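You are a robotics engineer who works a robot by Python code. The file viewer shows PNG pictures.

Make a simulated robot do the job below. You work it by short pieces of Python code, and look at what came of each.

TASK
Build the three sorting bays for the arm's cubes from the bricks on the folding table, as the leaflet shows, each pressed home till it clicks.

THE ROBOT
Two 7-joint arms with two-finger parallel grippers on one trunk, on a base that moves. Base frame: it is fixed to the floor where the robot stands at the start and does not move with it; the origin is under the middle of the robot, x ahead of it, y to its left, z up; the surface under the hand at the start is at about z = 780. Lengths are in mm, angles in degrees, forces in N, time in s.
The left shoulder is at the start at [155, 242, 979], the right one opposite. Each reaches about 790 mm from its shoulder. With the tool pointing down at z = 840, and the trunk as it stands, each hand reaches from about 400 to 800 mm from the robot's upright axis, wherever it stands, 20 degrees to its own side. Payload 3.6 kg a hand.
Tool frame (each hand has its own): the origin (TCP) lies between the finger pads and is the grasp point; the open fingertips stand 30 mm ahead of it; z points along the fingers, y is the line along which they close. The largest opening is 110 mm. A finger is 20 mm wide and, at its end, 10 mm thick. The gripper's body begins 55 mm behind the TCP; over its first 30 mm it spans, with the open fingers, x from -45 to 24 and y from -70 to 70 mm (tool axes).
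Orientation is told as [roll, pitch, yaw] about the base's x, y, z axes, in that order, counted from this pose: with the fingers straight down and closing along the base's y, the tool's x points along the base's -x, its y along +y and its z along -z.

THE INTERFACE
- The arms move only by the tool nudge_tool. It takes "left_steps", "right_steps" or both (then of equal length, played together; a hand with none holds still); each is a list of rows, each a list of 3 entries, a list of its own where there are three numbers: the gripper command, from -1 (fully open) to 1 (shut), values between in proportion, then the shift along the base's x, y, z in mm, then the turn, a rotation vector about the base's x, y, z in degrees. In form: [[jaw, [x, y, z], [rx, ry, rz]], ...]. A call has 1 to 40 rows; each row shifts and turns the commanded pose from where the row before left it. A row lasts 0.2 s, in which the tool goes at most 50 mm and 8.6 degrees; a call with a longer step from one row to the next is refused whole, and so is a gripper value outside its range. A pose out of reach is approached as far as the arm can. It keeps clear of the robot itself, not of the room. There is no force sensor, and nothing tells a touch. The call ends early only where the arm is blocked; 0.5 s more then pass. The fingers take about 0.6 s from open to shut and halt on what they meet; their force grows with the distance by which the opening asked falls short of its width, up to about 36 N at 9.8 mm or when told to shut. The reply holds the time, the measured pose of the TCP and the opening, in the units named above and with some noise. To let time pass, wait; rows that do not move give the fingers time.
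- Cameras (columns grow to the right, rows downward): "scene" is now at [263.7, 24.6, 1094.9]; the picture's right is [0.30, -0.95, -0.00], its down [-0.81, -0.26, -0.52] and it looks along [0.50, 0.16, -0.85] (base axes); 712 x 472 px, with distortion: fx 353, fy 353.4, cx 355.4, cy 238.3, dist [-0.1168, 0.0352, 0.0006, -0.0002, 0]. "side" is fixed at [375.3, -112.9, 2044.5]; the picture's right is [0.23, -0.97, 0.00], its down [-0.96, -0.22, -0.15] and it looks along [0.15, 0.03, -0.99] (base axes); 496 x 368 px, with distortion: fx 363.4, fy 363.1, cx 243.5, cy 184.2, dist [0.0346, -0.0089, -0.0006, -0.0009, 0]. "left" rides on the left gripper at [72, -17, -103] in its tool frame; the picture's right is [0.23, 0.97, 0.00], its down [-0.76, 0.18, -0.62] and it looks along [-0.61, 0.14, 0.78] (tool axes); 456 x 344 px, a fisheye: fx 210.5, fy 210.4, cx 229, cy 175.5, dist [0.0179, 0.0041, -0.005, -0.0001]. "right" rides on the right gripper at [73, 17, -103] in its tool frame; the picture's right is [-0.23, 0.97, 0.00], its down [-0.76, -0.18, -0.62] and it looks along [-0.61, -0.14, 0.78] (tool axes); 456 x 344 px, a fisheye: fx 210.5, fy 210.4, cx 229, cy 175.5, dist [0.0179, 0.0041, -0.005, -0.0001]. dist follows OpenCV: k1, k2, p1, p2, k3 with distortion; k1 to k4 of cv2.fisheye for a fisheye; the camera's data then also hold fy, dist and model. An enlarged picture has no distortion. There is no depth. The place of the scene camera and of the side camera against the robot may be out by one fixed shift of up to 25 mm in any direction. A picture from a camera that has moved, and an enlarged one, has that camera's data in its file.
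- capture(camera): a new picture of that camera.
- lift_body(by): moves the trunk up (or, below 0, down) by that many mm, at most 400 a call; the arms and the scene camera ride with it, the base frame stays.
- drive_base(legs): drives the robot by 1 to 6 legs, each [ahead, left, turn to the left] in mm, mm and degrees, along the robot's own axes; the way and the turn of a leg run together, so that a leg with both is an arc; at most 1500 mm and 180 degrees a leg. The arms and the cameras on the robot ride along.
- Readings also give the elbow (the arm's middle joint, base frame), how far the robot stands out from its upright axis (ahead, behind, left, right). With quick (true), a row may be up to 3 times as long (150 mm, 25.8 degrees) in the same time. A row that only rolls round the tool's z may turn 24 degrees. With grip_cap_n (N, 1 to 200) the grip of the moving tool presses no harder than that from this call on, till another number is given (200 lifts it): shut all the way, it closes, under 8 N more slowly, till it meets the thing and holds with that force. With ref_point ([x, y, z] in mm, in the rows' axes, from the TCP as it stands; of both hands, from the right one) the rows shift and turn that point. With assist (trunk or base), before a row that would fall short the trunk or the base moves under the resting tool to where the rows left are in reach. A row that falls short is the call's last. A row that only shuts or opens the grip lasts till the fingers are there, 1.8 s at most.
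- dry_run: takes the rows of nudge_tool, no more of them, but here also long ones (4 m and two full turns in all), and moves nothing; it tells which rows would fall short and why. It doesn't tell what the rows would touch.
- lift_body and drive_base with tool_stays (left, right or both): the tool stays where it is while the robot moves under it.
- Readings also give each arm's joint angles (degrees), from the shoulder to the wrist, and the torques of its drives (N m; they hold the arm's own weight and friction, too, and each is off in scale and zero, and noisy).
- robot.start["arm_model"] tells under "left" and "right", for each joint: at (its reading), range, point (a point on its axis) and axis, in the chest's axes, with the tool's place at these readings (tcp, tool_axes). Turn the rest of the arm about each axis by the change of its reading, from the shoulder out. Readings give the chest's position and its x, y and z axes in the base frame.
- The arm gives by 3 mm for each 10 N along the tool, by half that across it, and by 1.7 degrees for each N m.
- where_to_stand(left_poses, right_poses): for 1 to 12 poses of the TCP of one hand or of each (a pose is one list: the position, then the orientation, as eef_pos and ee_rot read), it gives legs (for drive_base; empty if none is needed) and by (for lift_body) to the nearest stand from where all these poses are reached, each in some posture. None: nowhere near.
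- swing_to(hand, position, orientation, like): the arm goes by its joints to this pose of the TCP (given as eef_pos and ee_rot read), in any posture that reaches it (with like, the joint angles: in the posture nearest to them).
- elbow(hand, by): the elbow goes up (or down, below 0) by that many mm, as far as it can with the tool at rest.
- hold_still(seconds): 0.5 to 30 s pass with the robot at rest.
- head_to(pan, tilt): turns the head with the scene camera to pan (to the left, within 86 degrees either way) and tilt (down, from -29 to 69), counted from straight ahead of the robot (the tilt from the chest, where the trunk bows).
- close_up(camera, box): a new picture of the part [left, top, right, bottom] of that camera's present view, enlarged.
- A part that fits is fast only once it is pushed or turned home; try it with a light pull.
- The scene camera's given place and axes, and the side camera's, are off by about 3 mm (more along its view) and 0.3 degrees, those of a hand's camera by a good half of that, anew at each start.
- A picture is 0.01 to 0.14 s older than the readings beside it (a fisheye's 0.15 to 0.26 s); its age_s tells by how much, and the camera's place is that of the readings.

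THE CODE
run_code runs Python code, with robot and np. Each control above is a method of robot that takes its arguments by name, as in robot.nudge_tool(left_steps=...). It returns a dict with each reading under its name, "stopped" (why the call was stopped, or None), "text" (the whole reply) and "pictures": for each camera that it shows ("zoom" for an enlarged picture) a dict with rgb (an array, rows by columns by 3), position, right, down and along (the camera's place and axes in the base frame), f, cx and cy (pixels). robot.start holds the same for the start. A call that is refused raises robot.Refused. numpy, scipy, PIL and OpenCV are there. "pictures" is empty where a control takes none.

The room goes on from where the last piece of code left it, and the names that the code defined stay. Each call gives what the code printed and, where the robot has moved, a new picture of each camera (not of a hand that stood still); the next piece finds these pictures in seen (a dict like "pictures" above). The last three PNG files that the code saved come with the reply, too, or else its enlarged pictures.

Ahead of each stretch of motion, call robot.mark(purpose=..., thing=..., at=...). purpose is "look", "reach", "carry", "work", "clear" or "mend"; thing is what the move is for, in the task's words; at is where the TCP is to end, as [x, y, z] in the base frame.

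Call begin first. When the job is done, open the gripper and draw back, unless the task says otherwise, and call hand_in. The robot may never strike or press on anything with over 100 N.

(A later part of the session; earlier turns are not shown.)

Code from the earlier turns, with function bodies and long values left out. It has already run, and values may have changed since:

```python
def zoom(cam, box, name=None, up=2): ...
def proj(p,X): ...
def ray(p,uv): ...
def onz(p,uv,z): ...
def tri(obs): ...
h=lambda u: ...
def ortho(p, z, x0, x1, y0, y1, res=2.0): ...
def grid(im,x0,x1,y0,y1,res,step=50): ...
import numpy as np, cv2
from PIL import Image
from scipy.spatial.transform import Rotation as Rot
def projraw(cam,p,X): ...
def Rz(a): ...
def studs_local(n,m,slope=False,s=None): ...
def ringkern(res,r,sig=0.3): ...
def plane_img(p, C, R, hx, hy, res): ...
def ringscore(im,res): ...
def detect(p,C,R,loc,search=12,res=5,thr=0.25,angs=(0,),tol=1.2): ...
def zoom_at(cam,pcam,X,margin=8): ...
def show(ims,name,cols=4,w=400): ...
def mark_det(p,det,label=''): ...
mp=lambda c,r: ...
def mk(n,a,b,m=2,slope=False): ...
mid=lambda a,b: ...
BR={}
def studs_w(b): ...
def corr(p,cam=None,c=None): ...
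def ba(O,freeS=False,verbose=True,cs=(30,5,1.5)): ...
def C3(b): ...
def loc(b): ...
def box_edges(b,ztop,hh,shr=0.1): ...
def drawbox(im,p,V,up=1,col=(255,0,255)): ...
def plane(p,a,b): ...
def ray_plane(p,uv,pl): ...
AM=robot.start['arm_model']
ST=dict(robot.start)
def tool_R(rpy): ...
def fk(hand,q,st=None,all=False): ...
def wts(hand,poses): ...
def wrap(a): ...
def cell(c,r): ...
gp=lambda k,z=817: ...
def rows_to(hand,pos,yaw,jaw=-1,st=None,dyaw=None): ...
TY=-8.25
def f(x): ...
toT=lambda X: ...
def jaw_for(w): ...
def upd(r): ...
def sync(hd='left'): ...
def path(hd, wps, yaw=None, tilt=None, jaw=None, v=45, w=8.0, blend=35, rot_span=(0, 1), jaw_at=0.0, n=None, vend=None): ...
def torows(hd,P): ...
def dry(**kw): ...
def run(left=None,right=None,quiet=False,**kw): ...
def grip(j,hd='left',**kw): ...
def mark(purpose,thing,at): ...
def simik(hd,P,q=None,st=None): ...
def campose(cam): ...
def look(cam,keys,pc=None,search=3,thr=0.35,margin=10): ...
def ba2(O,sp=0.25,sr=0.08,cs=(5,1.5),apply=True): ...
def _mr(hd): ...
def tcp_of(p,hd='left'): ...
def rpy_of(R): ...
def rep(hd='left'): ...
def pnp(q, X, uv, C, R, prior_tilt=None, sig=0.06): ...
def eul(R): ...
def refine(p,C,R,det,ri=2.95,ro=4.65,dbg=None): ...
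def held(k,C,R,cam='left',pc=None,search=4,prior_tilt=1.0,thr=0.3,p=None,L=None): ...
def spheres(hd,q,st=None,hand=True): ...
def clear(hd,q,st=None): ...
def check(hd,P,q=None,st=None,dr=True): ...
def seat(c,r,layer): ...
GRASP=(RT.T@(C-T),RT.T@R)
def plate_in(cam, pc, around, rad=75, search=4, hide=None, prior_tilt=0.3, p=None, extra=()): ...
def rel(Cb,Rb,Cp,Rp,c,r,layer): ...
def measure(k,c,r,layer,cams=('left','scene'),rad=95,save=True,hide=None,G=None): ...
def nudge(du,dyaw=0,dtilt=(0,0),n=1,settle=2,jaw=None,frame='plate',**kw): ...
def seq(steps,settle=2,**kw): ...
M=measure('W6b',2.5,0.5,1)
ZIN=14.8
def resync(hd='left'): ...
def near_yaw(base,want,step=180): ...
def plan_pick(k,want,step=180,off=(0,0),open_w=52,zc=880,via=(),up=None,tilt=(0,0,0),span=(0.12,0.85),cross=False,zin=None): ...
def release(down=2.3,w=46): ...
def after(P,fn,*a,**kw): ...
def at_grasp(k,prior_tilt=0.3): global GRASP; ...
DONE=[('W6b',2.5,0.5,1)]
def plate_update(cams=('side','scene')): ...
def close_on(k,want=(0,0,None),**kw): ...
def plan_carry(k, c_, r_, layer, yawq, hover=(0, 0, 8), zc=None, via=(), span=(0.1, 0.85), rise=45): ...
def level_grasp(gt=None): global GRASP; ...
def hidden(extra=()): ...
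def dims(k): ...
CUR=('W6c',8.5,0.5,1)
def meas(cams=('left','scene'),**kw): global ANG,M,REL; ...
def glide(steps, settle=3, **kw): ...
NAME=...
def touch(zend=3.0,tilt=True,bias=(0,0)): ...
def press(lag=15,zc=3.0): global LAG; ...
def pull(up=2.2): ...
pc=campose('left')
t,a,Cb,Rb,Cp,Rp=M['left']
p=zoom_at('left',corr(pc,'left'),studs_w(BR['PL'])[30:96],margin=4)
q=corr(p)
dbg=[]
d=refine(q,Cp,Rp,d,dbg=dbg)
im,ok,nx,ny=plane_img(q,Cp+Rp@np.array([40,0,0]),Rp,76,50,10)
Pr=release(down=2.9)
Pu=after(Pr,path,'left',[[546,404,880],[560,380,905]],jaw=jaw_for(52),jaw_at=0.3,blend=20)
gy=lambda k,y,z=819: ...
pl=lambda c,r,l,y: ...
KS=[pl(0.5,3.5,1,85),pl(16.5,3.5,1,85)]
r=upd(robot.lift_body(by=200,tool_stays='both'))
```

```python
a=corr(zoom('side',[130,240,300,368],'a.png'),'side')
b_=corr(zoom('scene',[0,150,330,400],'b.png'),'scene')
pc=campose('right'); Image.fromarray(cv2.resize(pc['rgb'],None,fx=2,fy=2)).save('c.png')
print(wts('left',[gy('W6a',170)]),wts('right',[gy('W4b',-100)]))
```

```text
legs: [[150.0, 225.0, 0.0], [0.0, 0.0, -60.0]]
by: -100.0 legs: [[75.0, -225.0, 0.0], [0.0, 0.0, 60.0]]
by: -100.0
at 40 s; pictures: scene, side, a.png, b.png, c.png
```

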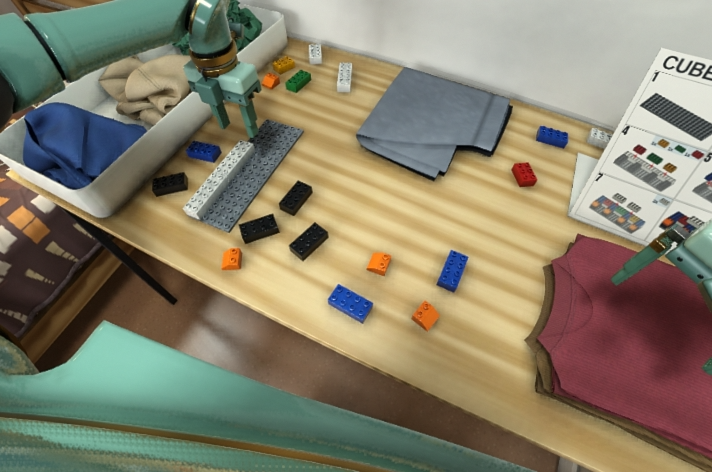

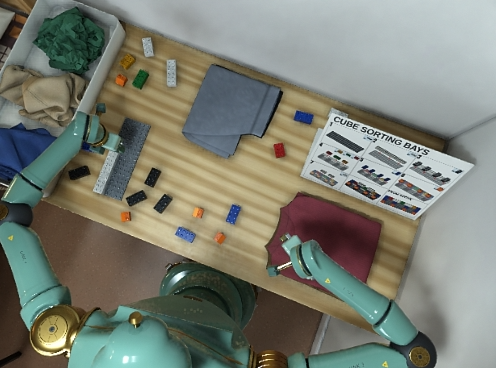

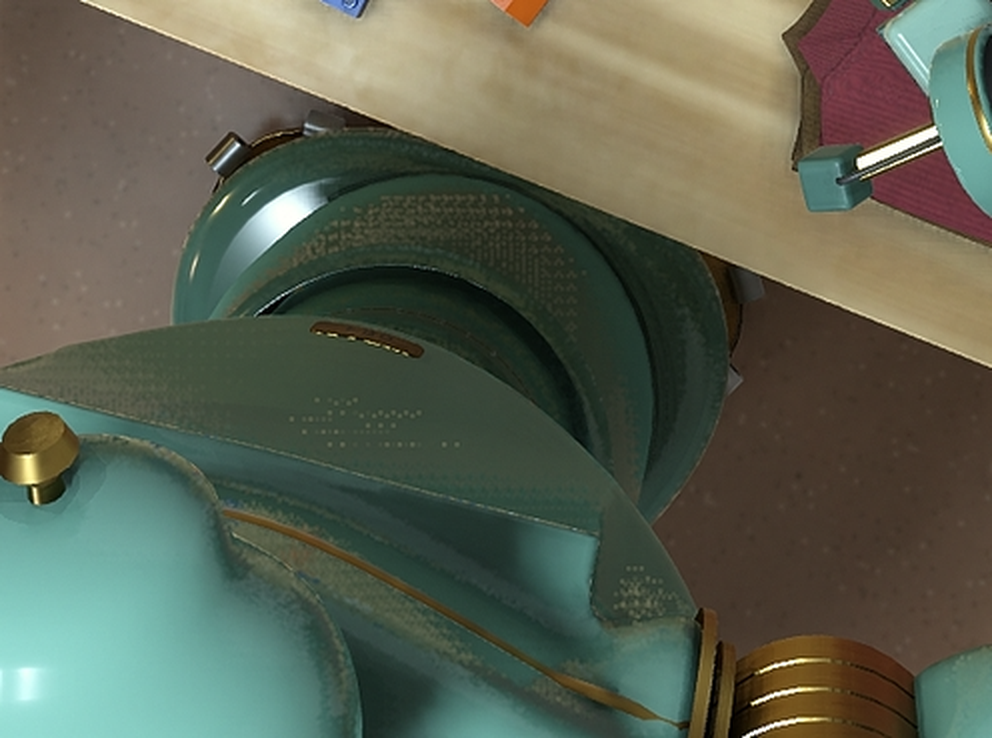

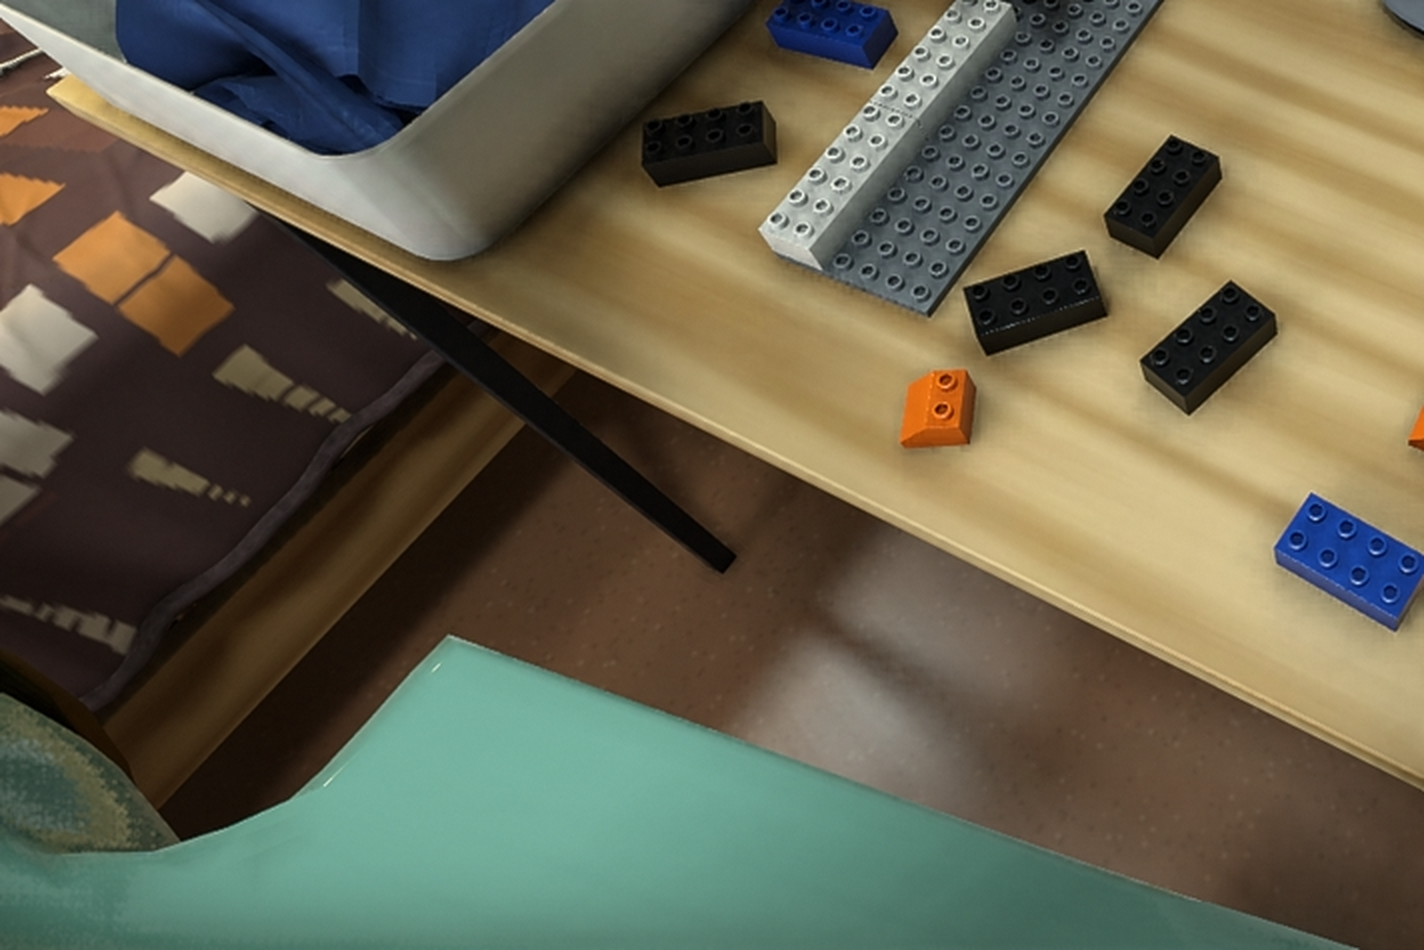

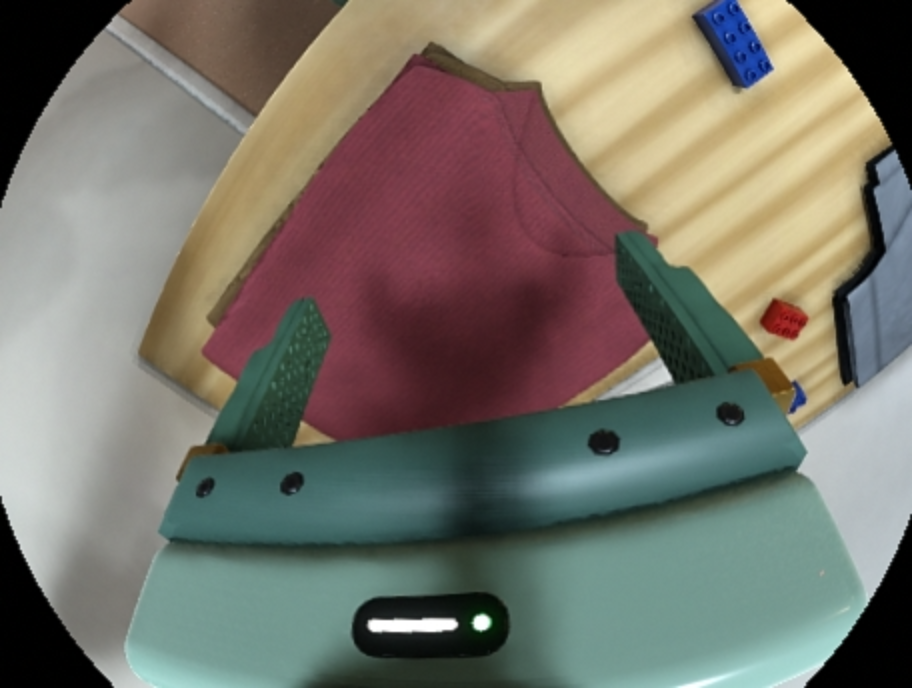

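```python
print('leg foot',toT(onz(b_,h((728,565)),0)))
def stand(XT,YT,hd,lift=200):
    cx=np.interp(lift,[0,200,300],[136.3,54.4,15]); cz=987.4+lift*(1184.3-987.4)/200; pit=np.interp(lift,[0,200,300],[22.27,8.59,2.3])
    o=Rz(TY)@np.array([XT,YT,0]); R=Rz(hd)
    Cx=R@Rot.from_euler('y',pit,degrees=True).as_matrix()
    return {'chest position':o+R@np.array([cx,1.1,cz]),'chest axes':Cx.T,'base':(o[0],o[1],hd)}
def fast_fk(hand,q,c,Cx):
    m=AMN[hand]; R=np.eye(3); t=np.zeros(3); pts=np.empty((7,3)); axs=np.empty((7,3))
    for i in range(7):
        p=m['p'][i]; pts[i]=R@p+t; axs[i]=R@m['a'][i]; th=np.radians(q[i]-m['at'][i])
        Ri=np.eye(3)+np.sin(th)*m['K'][i]+(1-np.cos(th))*m['K2'][i]
        t=t+R@(p-Ri@p); R=R@Ri
    return c+Cx@(R@m['tcp']+t),Cx@R@m['ta'],c+pts@Cx.T,axs@Cx.T
AMN={}
for hd in AM:
    a=np.array(AM[hd]['axis']); a/=np.linalg.norm(a,axis=1)[:,None]
    K=[np.array([[0,-v[2],v[1]],[v[2],0,-v[0]],[-v[1],v[0],0]]) for v in a]
    AMN[hd]=dict(p=np.array(AM[hd]['point']),a=a,at=AM[hd]['at'],K=K,K2=[k@k for k in K],tcp=np.array(AM[hd]['tcp']),ta=np.array(AM[hd]['tool_axes']).T)
def fk(hand,q,st=None,all=False):
    st=st or ST; o=fast_fk(hand,q,np.array(st['chest position']),np.array(st['chest axes']).T)
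    return o if all else o[:2]
def reach_ok(st,pos,hd='left'):
    # tool down, yaw free (joint 7 takes it up)
    q=np.array([90,45,-82,90,-128,105,0.]); rg=np.array(AM[hd]['range'])
    for it in range(40):
        T,RT,pts,ax=fk(hd,q,st,True); e=np.r_[np.array(pos)-T,200*np.cross(RT[:,2],[0,0,-1])[:2]]
        if np.linalg.norm(e)<0.5: break
        J=np.vstack([np.cross(ax,T-pts).T,200*ax.T[:2]]); mar=np.minimum(q-rg[:,0],rg[:,1]-q); Wt=np.clip(mar/20,0.02,1)
        dq=np.degrees(Wt*(J.T@np.linalg.solve((J*Wt)@J.T+100*np.eye(5),e))); q=np.clip(q+dq*min(1,12/np.abs(dq).max()),rg[:,0],rg[:,1])
    if np.linalg.norm(e)>1: return 'x',q
    Cx=np.array(st['chest axes']).T; w=Cx.T@(pts[6]-st['chest position'])
    if np.hypot(max(w[0]-0,0),max(abs(w[1])-90,0))<215: return 'c',q
    mar=np.minimum(q-rg[:,0],rg[:,1]-q)
    if q[3]<20: return 'f',q
    if mar[:6].min()<4: return 'n',q
    return 'O',q
TG={k:[BR[k]['x'],BR[k]['y'],819] for k in['W6a','K1','K2','K3','K4','R','G','Y','B1','B2','B4','B3','O1','O2','O3','O4','W4a','W4b']}
TG.update({'p%d'%c:[*cell(c,2.5),880] for c in(0.5,5.5,11.5,16.5)})
print(' '*14+' '.join(f'{k:3}' for k in TG))
for lift in(200,):
  for hd in(-30,-45,-60,-75,-90):
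    for YT in(0,100,200,300,400,500,560):
        XT={-30:100,-45:125}.get(hd,145); st=stand(XT,YT,hd,lift)
        print(f'{lift} {hd:4} {YT:4} '+' '.join(f'{reach_ok(st,p)[0]:3}' for p in TG.values()))
```

```text
leg foot [271.24532261 911.81522135   0.        ]
              W6a K1  K2  K3  K4  R   G   Y   B1  B2  B4  B3  O1  O2  O3  O4  W4a W4b p0  p5  p11 p16
200  -30    0 x   O   O   n   x   O   x   x   O   x   O   x   x   x   c   x   x   x   O   O   O   O  
200  -30  100 x   O   O   x   x   f   O   x   O   c   O   x   O   O   O   x   x   x   x   n   O   O  
200  -30  200 x   O   O   x   n   x   O   x   O   c   O   x   O   O   O   x   x   x   x   x   O   O  
200  -30  300 x   x   O   n   O   x   O   O   O   O   O   x   O   O   O   x   x   x   x   x   O   O  
200  -30  400 x   x   O   O   O   x   O   O   O   O   x   x   O   O   x   c   x   x   x   n   O   O  
200  -30  500 x   n   O   O   O   x   O   O   O   x   x   x   O   x   x   O   x   x   O   O   O   O  
200  -30  560 x   O   O   O   n   x   O   x   O   x   x   x   O   x   x   O   x   x   O   O   O   O  
200  -45    0 O   n   O   n   x   O   O   x   O   x   n   x   x   x   x   x   x   x   n   n   O   O  
200  -45  100 O   n   x   x   x   O   O   x   O   x   O   x   O   x   c   x   x   x   x   n   O   O  
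200  -45  200 O   O   x   x   x   O   O   O   O   c   O   x   O   O   O   x   x   x   x   x   n   O  
200  -45  300 O   x   n   x   n   x   O   O   n   O   O   x   O   O   O   x   f   x   x   x   x   O  
200  -45  400 O   x   O   c   O   x   O   O   x   O   O   x   O   O   n   c   O   x   x   x   n   O  
200  -45  500 O   x   O   O   O   x   O   O   n   n   x   x   O   O   x   c   x   x   x   n   O   O  
200  -45  560 x   x   O   O   O   x   O   O   O   x   x   x   O   x   x   O   x   x   O   O   O   O  
200  -60    0 n   x   n   x   x   O   n   x   n   x   x   O   x   x   x   x   x   x   x   n   n   n  
200  -60  100 O   x   x   x   x   O   O   x   n   x   n   O   O   x   c   x   x   x   x   n   n   n  
200  -60  200 O   x   x   x   x   O   O   O   n   c   O   x   O   x   O   x   O   x   x   x   n   O  
200  -60  300 O   x   x   x   x   O   O   O   n   c   O   x   O   O   O   x   O   x   x   x   x   O  
200  -60  400 O   x   n   x   O   x   O   O   x   O   O   x   O   O   O   x   O   x   x   x   x   n  
200  -60  500 O   x   O   O   O   x   O   O   x   O   x   x   O   O   x   c   O   x   x   x   x   O  
200  -60  560 O   x   O   O   O   x   O   O   x   O   x   x   O   O   x   O   O   x   x   n   O   O  
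200  -75    0 x   x   x   x   x   O   x   x   x   x   x   O   x   x   x   x   x   O   x   x   x   n  
200  -75  100 O   x   x   x   x   O   O   x   x   x   x   O   O   x   x   x   x   x   x   x   n   n  
200  -75  200 O   x   x   x   x   O   O   O   x   x   O   O   O   x   O   x   x   x   x   x   n   n  
200  -75  300 O   x   x   x   x   O   O   O   x   c   O   x   O   O   O   x   O   x   x   x   x   n  
200  -75  400 O   x   x   x   n   x   O   O   x   O   O   x   O   O   O   x   O   x   x   x   x   n  
200  -75  500 O   x   O   n   O   x   O   O   x   O   O   x   O   O   O   c   O   x   x   x   x   n  
200  -75  560 O   x   O   O   O   x   O   O   x   O   x   x   O   O   O   O   O   x   x   x   x   O  
200  -90    0 x   x   x   x   x   O   x   x   x   x   x   O   x   x   x   x   x   O   x   x   x   x  
200  -90  100 O   x   x   x   x   O   x   x   x   x   x   O   x   x   x   x   x   x   x   x   x   x  
200  -90  200 O   x   x   x   x   O   n   x   x   x   x   O   n   x   x   x   x   x   x   x   x   x  
200  -90  300 O   x   x   x   x   O   n   O   x   x   O   x   n   x   O   x   O   x   x   x   x   n  
200  -90  400 O   x   x   x   x   O   O   O   x   O   O   x   n   O   O   x   O   x   x   x   x   n  
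200  -90  500 O   x   x   x   O   x   O   O   x   O   O   x   O   O   O   x   O   x   x   x   x   n  
200  -90  560 O   x   O   n   O   x   O   O   x   O   O   x   O   O   O   c   O   x   x   x   x   n
at 40 s; pictures: none, as the robot has not moved
```

```python
def reach_ok(st,pos,hd='left',seeds=((90,45,-82,90,-128,105,0),(70,100,-80,120,-130,100,0))):
    best=('x',None,-99); rg=np.array(AM[hd]['range']); Cx=np.array(st['chest axes']).T
    for s0 in seeds:
        q=np.array(s0,float)
        for it in range(45):
            T,RT,pts,ax=fk(hd,q,st,True); e=np.r_[np.array(pos)-T,200*np.cross(RT[:,2],[0,0,-1])[:2]]
            if np.linalg.norm(e)<0.5: break
            J=np.vstack([np.cross(ax,T-pts).T,200*ax.T[:2]]); mar=np.minimum(q-rg[:,0],rg[:,1]-q); Wt=np.clip(mar/20,0.02,1)
            dq=np.degrees(Wt*(J.T@np.linalg.solve((J*Wt)@J.T+100*np.eye(5),e))); q=np.clip(q+dq*min(1,12/np.abs(dq).max()),rg[:,0],rg[:,1])
        if np.linalg.norm(e)>1: continue
        w=Cx.T@(pts[6]-st['chest position']); mar=np.minimum(q-rg[:,0],rg[:,1]-q); m=mar[:6].min(); j=mar[:6].argmin()+1
        code='c' if np.hypot(max(w[0],0),max(abs(w[1])-90,0))<215 else 'f' if q[3]<20 else ('n%d'%j if m<4 else 'O')
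        if m>best[2]: best=(code,q,m)
        if code=='O': break
    return best
def table(cands,keys):
    print(' '*19+' '.join(f'{k:3}' for k in keys))
    for lift,hd,XT,YT in cands:
        st=stand(XT,YT,hd,lift); print(f'{lift} {hd:4} {XT:4} {YT:4} '+' '.join(f'{reach_ok(st,TG[k])[0]:3}' for k in keys))
table([(200,hd,XT,YT) for hd,XT in((-30,105),(-38,115),(-45,125),(-52,135)) for YT in(480,540,600,640)],['W6a','K1','K2','K3','K4','G','Y','B1','O1','O4','W4a','p0','p5','p11','p16'])
table([(200,hd,XT,YT) for hd,XT in((-10,30),(-15,70),(-22,60),(-30,60),(-30,105),(-38,115)) for YT in(0,60,120)],['W6a','K1','R','B1','B2','B4','B3','O2','O3','O4','O1','p0','p5','p11','p16'])
```

```text
W6a K1  K2  K3  K4  G   Y   B1  O1  O4  W4a p0  p5  p11 p16
200  -30  105  480 x   x   O   O   O   O   O   O   O   c   x   O   O   O   O  
200  -30  105  540 x   O   O   O   O   O   f   O   O   O   x   O   O   O   O  
200  -30  105  600 x   O   O   O   x   x   x   O   O   O   x   O   O   O   O  
200  -30  105  640 x   O   x   n2  x   x   x   O   O   n2  x   O   O   O   O  
200  -38  115  480 x   x   O   O   O   O   O   O   O   c   x   c   O   O   O  
200  -38  115  540 x   c   O   O   O   O   O   O   O   O   x   O   O   O   O  
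200  -38  115  600 x   O   O   O   n2  O   O   O   O   O   x   O   O   O   O  
200  -38  115  640 x   O   O   O   x   O   O   O   O   O   x   O   O   O   O  
200  -45  125  480 O   x   O   O   O   O   O   x   O   c   f   x   n4  O   O  
200  -45  125  540 x   x   O   O   O   O   O   O   O   O   x   c   O   O   O  
200  -45  125  600 x   c   O   O   O   O   O   O   O   O   x   O   O   O   O  
200  -45  125  640 x   O   O   O   n2  O   O   O   O   O   x   O   O   O   O  
200  -52  135  480 O   x   O   O   O   O   O   x   O   c   O   x   x   n4  O  
200  -52  135  540 O   x   O   O   O   O   O   x   O   O   O   c   n4  O   O  
200  -52  135  600 O   x   O   O   O   O   O   O   O   O   f   O   O   O   O  
200  -52  135  640 x   c   O   O   O   O   O   O   O   O   x   O   O   O   O  
                   W6a K1  R   B1  B2  B4  B3  O2  O3  O4  O1  p0  p5  p11 p16
200  -10   30    0 x   O   x   O   O   O   x   O   O   O   x   O   O   O   O  
200  -10   30   60 x   O   x   O   O   O   x   O   O   n4  x   O   O   O   O  
200  -10   30  120 x   O   x   O   O   O   x   O   O   n4  x   O   O   O   O  
200  -15   70    0 x   O   x   O   n5  O   x   O   O   n4  x   O   O   O   O  
200  -15   70   60 x   O   x   O   c   O   x   O   O   x   x   O   O   O   O  
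200  -15   70  120 x   O   x   O   O   O   x   O   O   x   x   x   O   O   O  
200  -22   60    0 x   O   x   O   x   O   x   O   O   n4  x   O   O   O   O  
200  -22   60   60 x   O   x   O   c   O   x   O   O   x   x   n4  O   O   O  
200  -22   60  120 x   O   x   O   O   O   x   O   O   x   x   x   O   O   O  
200  -30   60    0 x   O   O   O   x   O   x   O   O   n4  x   O   O   O   O  
200  -30   60   60 x   O   x   O   x   O   x   O   O   x   x   n4  O   O   O  
200  -30   60  120 x   O   x   O   c   O   x   O   O   x   x   x   O   O   O  
200  -30  105    0 x   O   O   O   x   O   x   x   c   x   x   O   O   O   O  
200  -30  105   60 x   O   O   O   x   O   x   n5  O   x   O   x   O   O   O  
200  -30  105  120 x   O   x   O   c   O   x   O   O   x   O   x   n4  O   O  
200  -38  115    0 x   O   O   O   x   O   x   x   x   x   x   n2  O   O   O  
200  -38  115   60 O   O   O   O   x   O   x   x   c   x   O   n2  O   O   O  
200  -38  115  120 O   O   O   O   x   O   x   n5  O   x   O   x   x   O   O
at 40 s; pictures: none, as the robot has not moved
```

```python
def probe(XT,YT,hd,z=1000,rr=560):
    st=stand(XT,YT,hd); Cx=np.array(st['chest axes']).T; c=st['chest position']; L=[];R_=[]
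    for s,out in((1,L),(-1,R_)):
        sh=c+Cx@np.array([19,242*s,0]); p=sh+Rz(hd)@np.array([rr,0,0]); out.append([float(p[0]),float(p[1]),z,0,0,0])
    r=robot.where_to_stand(left_poses=L,right_poses=R_); t=r['text'].replace('\n',' ')
    lg=r.get('legs')
    if lg: t+=' XT=%.0f'%toT([lg[0][0],lg[0][1],0])[0]
    return t
for a in[(110,300,-8),(150,300,-8),(120,300,-30),(160,300,-30),(130,300,-45),(170,300,-45)]: print(a,probe(*a))
table([(200,hd,XT,YT) for hd,XT in((-38,112),(-42,118),(-46,123)) for YT in(30,70,110,150,190)],['W6a','K1','K2','R','G','Y','B1','B4','O1','p0','p5','p11','p16'])
```

```text
(110, 300, -8) legs: None by: None
(150, 300, -8) legs: None by: None
(120, 300, -30) legs: [[150.0, 0.0, 0.0], [0.0, 0.0, -30.0]] by: 0.0 XT=148
(160, 300, -30) legs: [[150.0, 0.0, 0.0], [0.0, 0.0, -30.0]] by: 0.0 XT=148
(130, 300, -45) legs: [[150.0, 0.0, 0.0], [0.0, 0.0, -30.0]] by: 0.0 XT=148
(170, 300, -45) legs: [[150.0, 0.0, 0.0], [0.0, 0.0, -30.0]] by: 0.0 XT=148
                   W6a K1  K2  R   G   Y   B1  B4  O1  p0  p5  p11 p16
200  -38  112   30 x   O   O   O   O   x   O   O   x   n2  O   O   O  
200  -38  112   70 O   O   n4  O   O   x   O   O   O   x   O   O   O  
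200  -38  112  110 O   O   x   O   O   x   O   O   O   x   x   O   O  
200  -38  112  150 O   O   x   O   O   x   O   O   O   x   x   O   O  
200  -38  112  190 O   O   x   x   O   O   O   O   O   x   x   O   O  
200  -42  118   30 O   n2  n4  O   O   x   O   O   O   n2  n2  O   O  
200  -42  118   70 O   n2  n4  O   O   x   O   O   O   n2  n2  O   O  
200  -42  118  110 O   O   x   O   O   x   O   O   O   x   x   O   O  
200  -42  118  150 O   O   x   O   O   O   O   O   O   x   x   O   O  
200  -42  118  190 O   O   x   O   O   O   O   O   O   x   x   O   O  
200  -46  123   30 O   n2  n4  O   O   x   O   O   O   n2  n2  O   O  
200  -46  123   70 O   n2  x   O   O   x   O   O   O   n2  n2  O   O  
200  -46  123  110 O   n2  x   O   O   x   O   O   O   x   n4  O   O  
200  -46  123  150 O   O   x   O   O   O   O   O   O   x   x   O   O  
200  -46  123  190 O   O   x   O   O   O   O   O   O   x   x   n4  O
at 40 s; pictures: scene, side
```

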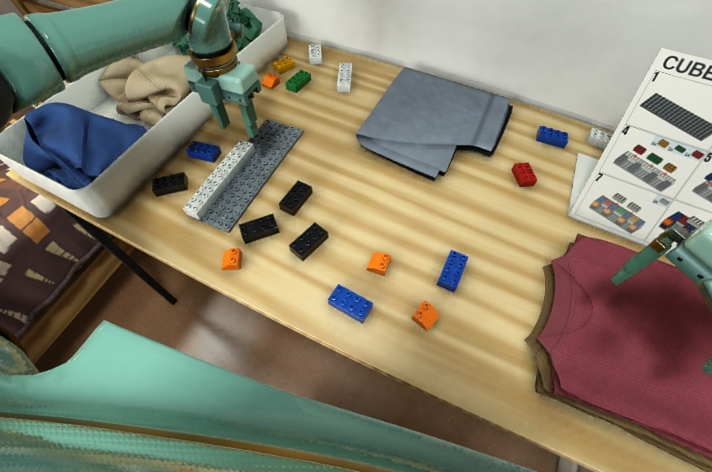

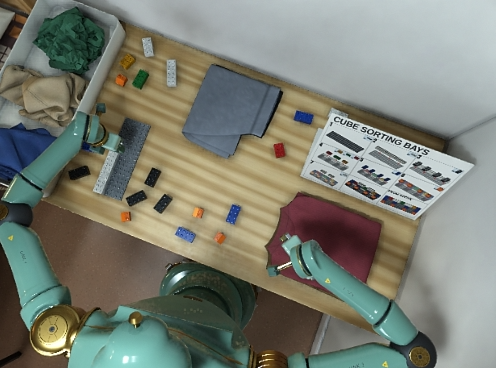

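```python
for a in[(110,300,0,1000,500),(140,300,0,1000,500),(170,300,0,1000,500),(200,300,0,1000,500),(190,400,-30,1000,520),(220,400,-30,1000,520),(220,400,-45,1000,520)]: print(a,probe(*a))
table([(200,hd,145,YT) for hd in(-30,-36,-42) for YT in(460,510,560,610)],['W6a','K1','K2','K3','K4','G','Y','B1','B2','O1','O2','O4','W4a','p0','p5','p11','p16'])
```

```text
(110, 300, 0, 1000, 500) legs: [[150.0, 375.0, 0.0]] by: -100.0 XT=95
(140, 300, 0, 1000, 500) legs: [[150.0, 375.0, 0.0]] by: -100.0 XT=95
(170, 300, 0, 1000, 500) legs: [[150.0, 375.0, 0.0]] by: -100.0 XT=95
(200, 300, 0, 1000, 500) legs: None by: None
(190, 400, -30, 1000, 520) legs: [[150.0, 75.0, 0.0], [0.0, 0.0, -30.0]] by: 0.0 XT=138
(220, 400, -30, 1000, 520) legs: None by: None
(220, 400, -45, 1000, 520) legs: [[150.0, 0.0, 0.0], [0.0, 0.0, -30.0]] by: 0.0 XT=148
                   W6a K1  K2  K3  K4  G   Y   B1  B2  O1  O2  O4  W4a p0  p5  p11 p16
200  -30  145  460 x   x   O   O   O   O   O   O   x   O   x   c   x   c   O   O   O  
200  -30  145  510 x   x   O   O   O   O   O   O   x   O   x   c   x   c   O   O   O  
200  -30  145  560 x   c   O   O   x   O   O   O   x   O   x   c   x   c   O   O   O  
200  -30  145  610 x   c   O   O   x   O   O   O   x   O   x   n5  x   O   O   O   O  
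200  -36  145  460 O   x   O   O   O   O   O   n4  x   O   n2  c   x   x   n4  O   O  
200  -36  145  510 x   x   O   O   O   O   O   O   x   O   x   c   x   c   O   O   O  
200  -36  145  560 x   c   O   O   O   O   O   O   x   O   x   c   x   c   O   O   O  
200  -36  145  610 x   c   O   O   x   O   O   O   x   O   x   O   x   O   O   O   O  
200  -42  145  460 O   x   O   O   O   O   O   x   n5  O   O   c   O   x   x   O   O  
200  -42  145  510 O   x   O   O   O   O   O   n4  x   O   x   c   O   c   O   O   O  
200  -42  145  560 x   x   O   O   O   O   O   O   x   O   x   O   x   c   O   O   O  
200  -42  145  610 x   c   O   O   n2  O   O   O   x   O   x   O   x   O   O   O   O
at 40 s; pictures: scene, side
```

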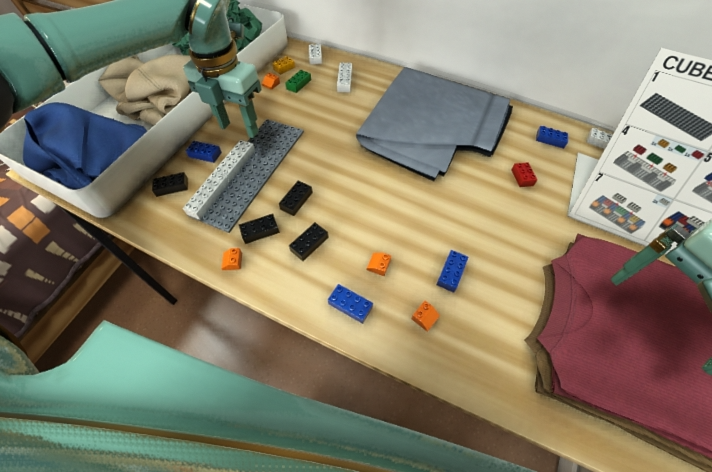

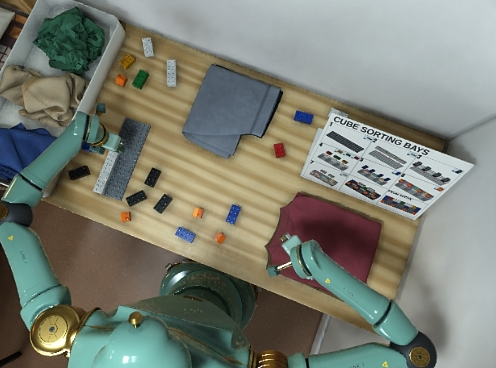

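```python
def leg_to(XT,YT,hd):
    x,y,h0=ST['robot x, y, heading']; o=Rz(TY)@np.array([XT,YT,0]); d=(Rz(-h0)@(o-[x,y,0]))[:2]; th=np.radians(hd-h0)
    if abs(th)>1e-3:
        V=np.array([[np.sin(th),-(1-np.cos(th))],[1-np.cos(th),np.sin(th)]])/th; d=np.linalg.solve(V,d)
    return [float(d[0]),float(d[1]),float(hd-h0)]
def drive(XT,YT,hd,stays='left'):
    lg=leg_to(XT,YT,hd); print('leg',np.round(lg,1))
    r=upd(robot.drive_base(legs=[lg],**({'tool_stays':stays} if stays else {})))
    x,y,h0=ST['robot x, y, heading']; print('base',ST['robot x, y, heading'],'T',toT([x,y,0]).round(),'chest',ST['chest position'],'out',ST['stands out'])
    rep('left'); resync('left'); return r
mark('reach','white 2x6 brick',[BR['W6a']['x'],BR['W6a']['y'],819])
r=drive(130,140,-42)
```

```text
leg [ 98.1 170.2 -42. ]
base [146.8, 119.8, -42.9] T [128. 140.   0.] chest [184.4, 83.8, 1186.2] out [411.0, 318.0, 557.0, 587.0]
t=47.0 left tcp [557.7 371.6 902.8] [ -0.17   0.19 173.51] err [-2.3 -8.4 -2.2] [-0.19 -0.13 -1.07] w 52.3 q [68, 132, -103, 143, -124, 62, 34] elb [408, 544, 1273]
at 47 s; pictures: scene, right, left, side
```

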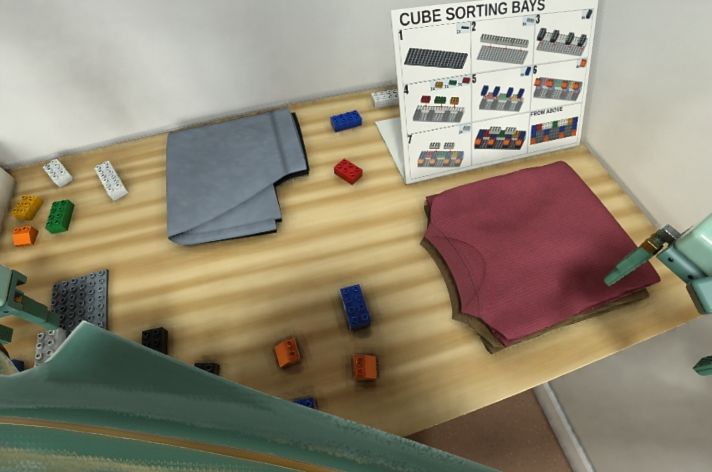

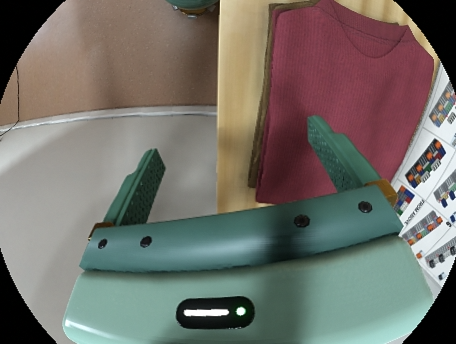

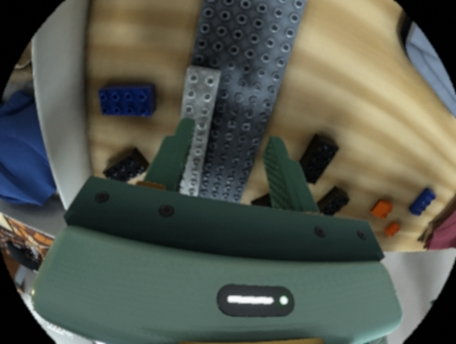

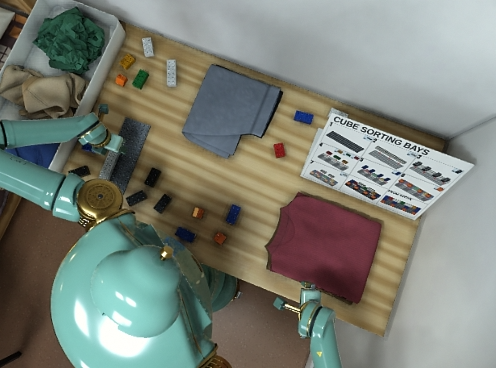

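```python
def bias_from(keys,cam='left',search=8):
    pc=campose(cam)
    for k in keys:
        b=BR[k]
        try:
            C,R,p,d,rms,sd=held(k,C3(b),Rz(b['yaw']),cam=cam,pc=pc,search=search,prior_tilt=0.1)
            Cz=onz(corr(p),proj(corr(p),C),b['z'])
            print(cam,k,'vs map',(C-C3(b)).round(1),(Cz-C3(b)).round(1),round(wrap(eul(R)[2]-b['yaw']),2),len(d),round(rms,2))
        except Exception as e: print(cam,k,'failed',repr(e))
bias_from(['B1','K2'])
Cp,Rp,p,d,rms,sd=plate_in('left',campose('left'),seat(13,2,0),rad=70,search=6,hide=hidden()); print(Cp-C3(BR['PL']),eul(Rp),len(d),rms)
bias_from(['W6a','R','B4','G'],'scene',search=12)
bias_from(['W6a'],'side',search=4)
Pp,g=plan_pick('W6a',190,up=0,zc=885,span=(0,0.8))
check('left',Pp); print(g)
```

```text
left B1 vs map [-1.3  0.8 -0.8] [-1.   0.4  0. ] -0.2 8 0.01
left K2 vs map [-2.2  0.8 -0.1] [-2.1  0.9  0. ] -0.16 7 0.03
[-2.38303431  0.63041715 -0.91864221] [ 0.06268266  0.2017515  -5.7589614 ] 39 0.06271160419429639
scene W6a vs map [ 1.6 -2.1 -0.2] [ 1.3 -2.2  0. ] -0.01 12 0.02
scene R vs map [ 0.6 -2.1  0.2] [ 0.8 -2.2  0. ] -0.03 6 0.02
scene B4 vs map [ 1.  -2.2  0.1] [ 1.  -2.2  0. ] -0.02 8 0.03
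scene G vs map [ 1.  -2.2  0.2] [ 1.2 -2.1  0. ] 0.01 8 0.01
side W6a vs map [ 0.3  0.1 -0.5] [ 0.1 -0.  -0. ] -0.02 12 0.04
13 rows; end q [69, 71, -84, 56, -108, 78, 20] maxerr 0.1 elb [640, 381, 1122] clear {'back': 78} every row is in reach
[889.72434767 288.4086249  819.43006185]
at 47 s; pictures: scene, side, 525_zoom.png, 526_zoom.png, 528_zoom.png
```

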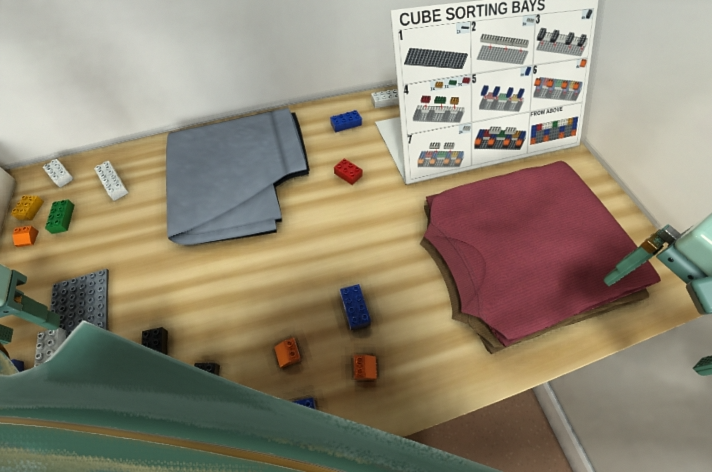

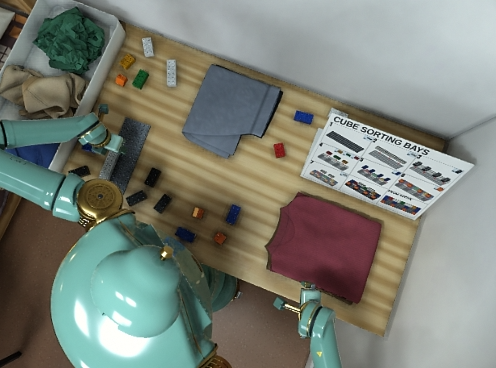

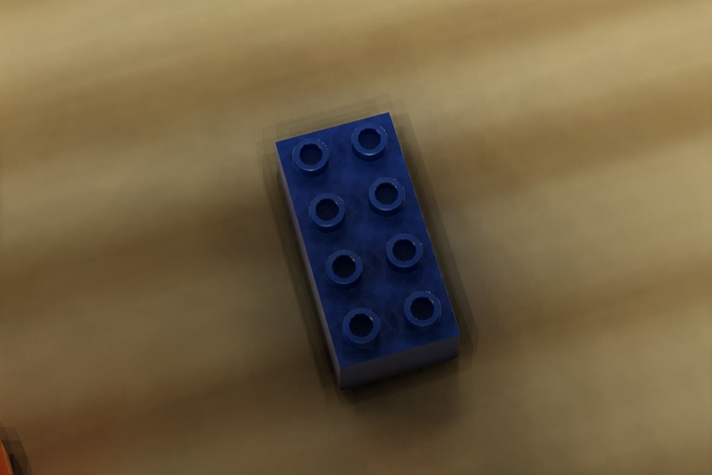

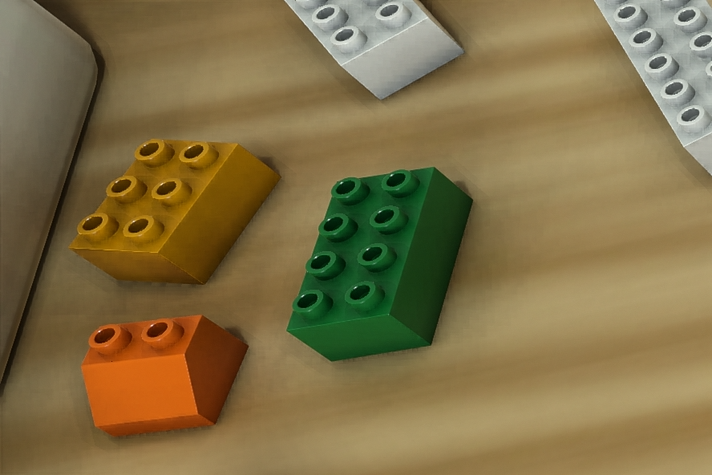

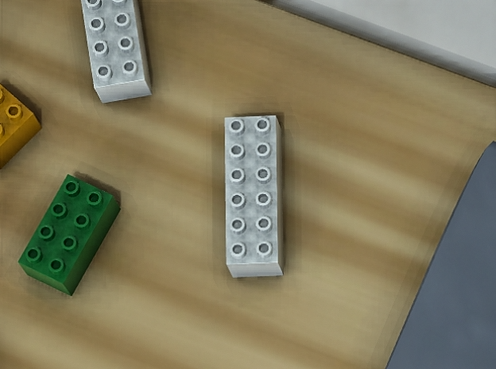

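```python
def do_pick(k,Pp,g,want=(0,0,None),pre=None):
    if pre: mark('clear',NAME[CUR[0]],pre[-1][0]); run(left=pre,quiet=True)
    mark('reach',NAME[k],g); run(left=Pp)
    im=at_grasp(k); Image.fromarray(im).save('a.png')
    w=np.array([want[0],want[1],want[2] or ZIN])
    if np.linalg.norm(GRASP[0]-w)>5: raise RuntimeError('off by more than 5 mm')
    im=close_on(k,want); level_grasp(); resync(); Image.fromarray(im).save('a.png')
do_pick('W6a',Pp,g)
BIAS=np.array([-1.5,0,-1.0])
Pp,tg=plan_carry('W6a',14.5,0.5,1,175,hover=(5,0,8))
check('left',Pp); print(tg)
```

```text
t=49.9 left tcp [886.7 284.2 819.9] [   0.15    0.06 -164.22] err [-3.  -4.2  0.4] [-0.13 -0.1  -0.07] w 52.3 q [68, 72, -84, 58, -108, 78, 22] elb [639, 381, 1126]
W6a in tool [ 2.84 -1.45 15.72] yaw diff -0.12 n 12 rms 0.037 vs map [-0.7 -2.1 -0.5]
t=50.5 left tcp [890.7 286.5 818.9] [   0.08    0.29 -164.23] err [-1.4 -4.1  0.3] [-0.   -0.31 -0.08] w 30.7 q [68, 71, -84, 56, -108, 78, 20] elb [640, 380, 1124]
W6a in tool [ 1.4   0.06 15.52] yaw diff -0.09 n 12 rms 0.042 vs map [ 2.4 -1.6 -1.3]
13 rows; end q [67, 115, -107, 119, -116, 52, 31] maxerr 0.0 elb [493, 529, 1232] clear {'tray': 74, 'back': 77} every row is in reach
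[643.72033852 395.52459677 833.38732222]
at 51 s; pictures: scene, left, side, a.png
```

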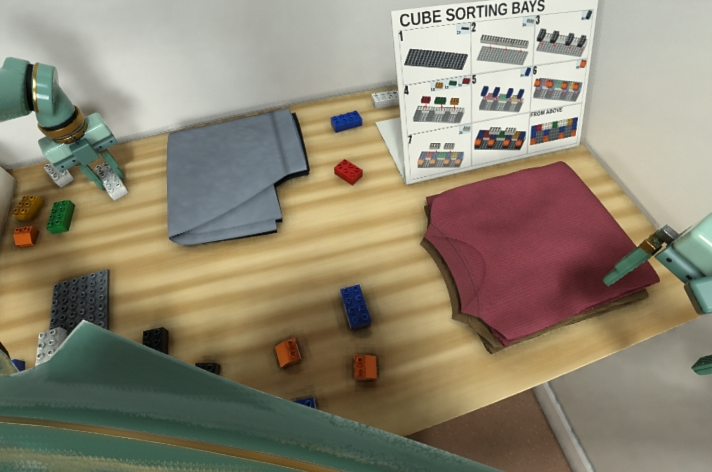

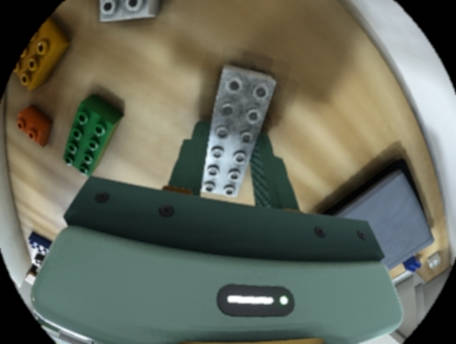

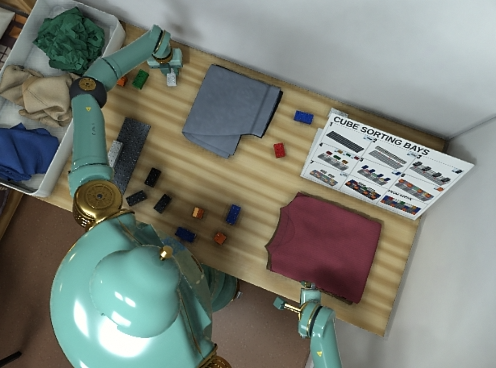

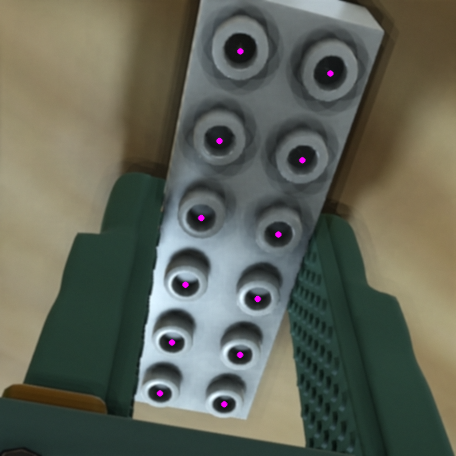

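```python
CUR=('W6a',14.5,0.5,1)
mark('carry',NAME[CUR[0]],tg); run(left=Pp)
meas(rad=100)
```

```text
t=53.2 left tcp [643.8 397.4 834.7] [  0.09   0.01 174.71] err [0.  1.9 1.3] [0.02 0.29 0.17] w 30.7 q [68, 115, -107, 119, -115, 52, 30] elb [490, 528, 1229]
left: rel [3.46 2.62 7.94] ang [0.18 0.09 0.33] | brick n=12 rms=0.03 in tool [ 1.34  0.06 15.64] | plate n=18 rms=0.06 [542.55 372.66 792.34] [ 0.05  0.25 -5.7 ] age 0.198
scene: rel [3.58 2.5  8.07] ang [0.13 0.11 0.29] | brick n=8 rms=0.03 in tool [ 2.77  1.04 15.8 ] | plate n=26 rms=0.02 [544.   371.4  791.51] [-0.05 -0.09 -5.58] age 0.118
at 53 s; pictures: scene, left, side, a.png
```

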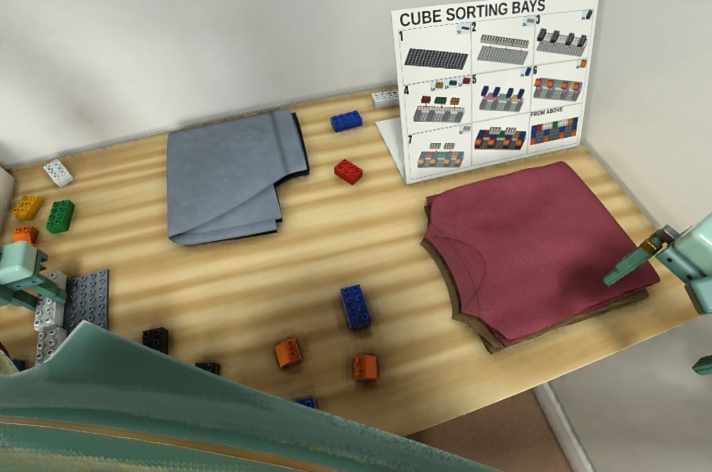

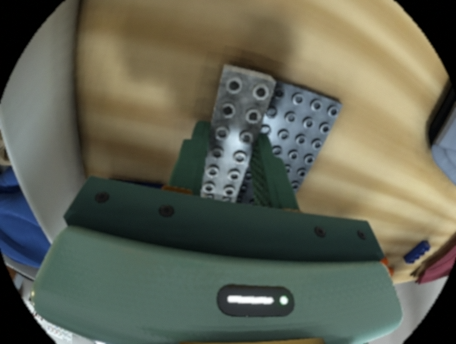

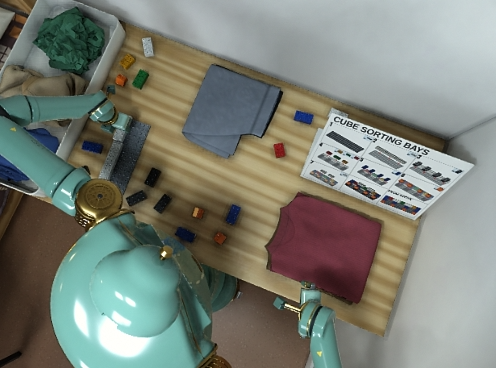

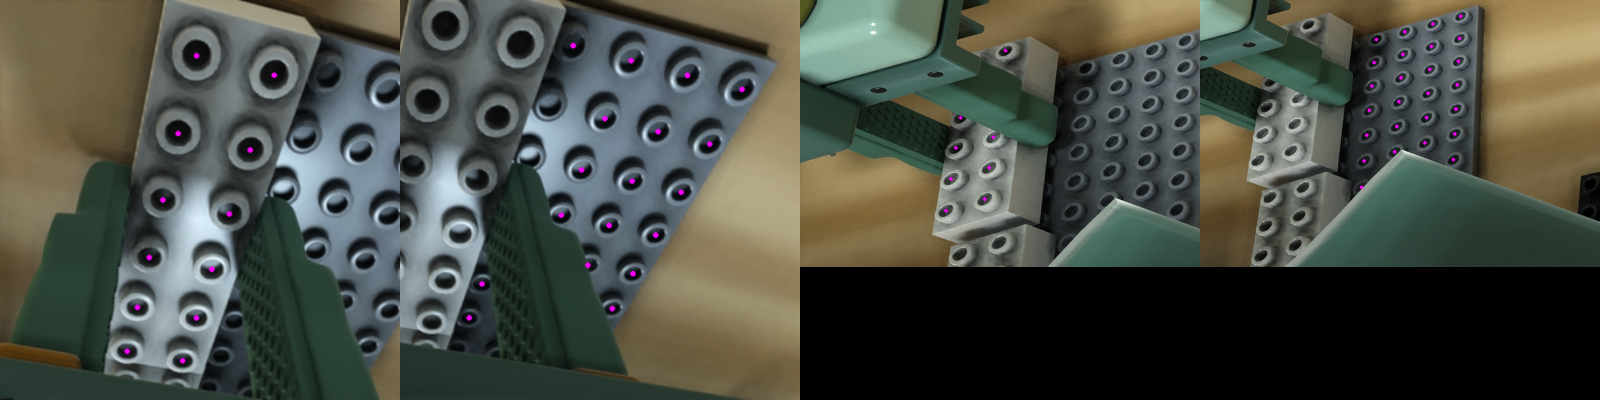

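```python
touch(); meas(rad=100)
```

```text
t=54.7 left tcp [641.4 397.2 828.7] [  0.15   0.18 174.21] err [1.4 3.8 0.3] [ 0.11  0.21 -0.02] w 30.7 q [68, 115, -108, 119, -116, 51, 30] elb [492, 530, 1232]
left: rel [1.59 1.91 4.29] ang [ 0.09 -0.07 -0.15] | brick n=12 rms=0.03 in tool [ 1.34  0.06 15.65] | plate n=18 rms=0.06 [542.14 372.96 789.98] [ 0.03  0.24 -5.72] age 0.196
scene: rel [1.65 1.93 4.23] ang [-0.09 -0.05 -0.22] | brick n=8 rms=0.02 in tool [ 3.25  1.15 13.72] | plate n=26 rms=0.03 [544.06 371.41 791.44] [-0.04 -0.1  -5.59] age 0.116
at 55 s; pictures: scene, left, side, a.png
```

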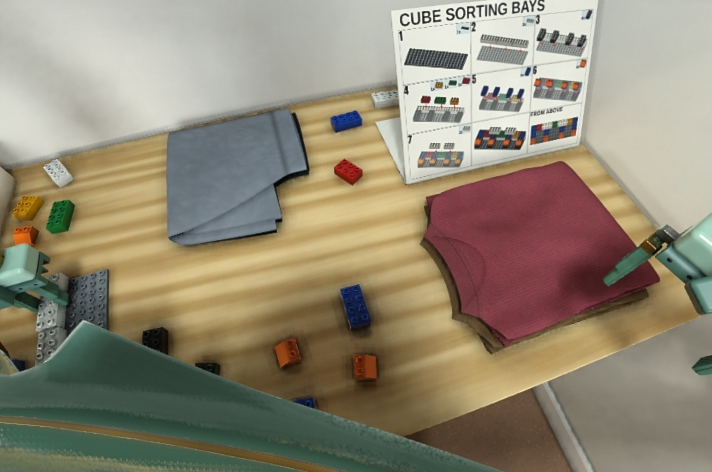

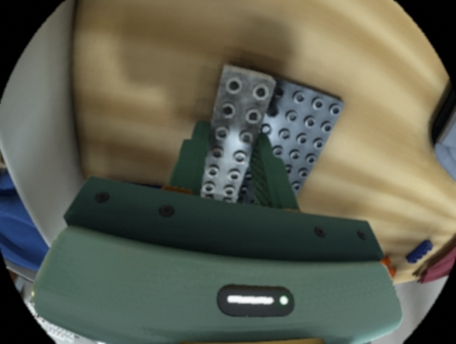

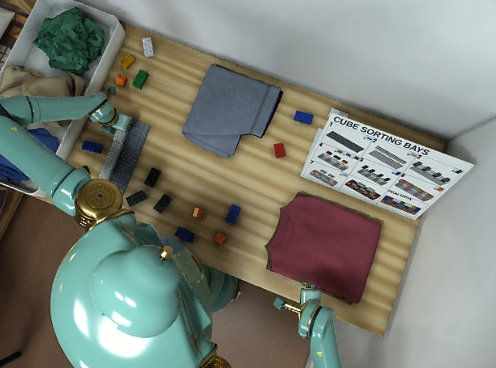

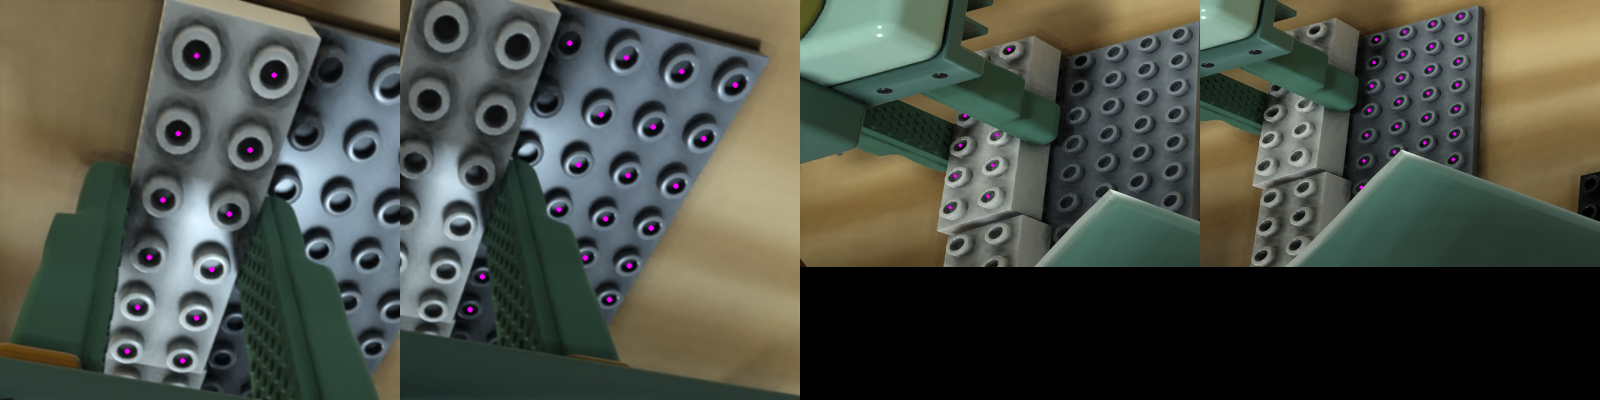

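```python
def slide(gain=1.15,extra=0.2,dz=-0.4):
    d=-REL[:2]; n=np.linalg.norm(d); d=d*gain+d/n*extra
    glide([(d[0]/3,d[1]/3,dz/3,-ANG[2]/3)]*3)
slide(); meas(rad=100)
```

```text
t=56.0 left tcp [638.7 395.4 828.8] [ -0.01   0.16 174.31] err [1.  4.1 0.8] [ 0.27  0.2  -0.1 ] w 30.7 q [68, 115, -108, 119, -117, 51, 32] elb [494, 528, 1229]
left: rel [-0.17 -0.11  3.26] ang [ 0.2   0.03 -0.01] | brick n=12 rms=0.03 in tool [ 1.33  0.05 15.66] | plate n=19 rms=0.06 [541.43 373.11 790.91] [ 0.11  0.18 -5.76] age 0.194
scene: rel [0.24 0.35 3.02] ang [ 0.07 -0.19 -0.13] | brick n=8 rms=0.04 in tool [ 3.9   0.79 14.83] | plate n=26 rms=0.04 [543.59 371.52 791.59] [-0.01 -0.09 -5.68] age 0.114
at 56 s; pictures: scene, side, a.png
```

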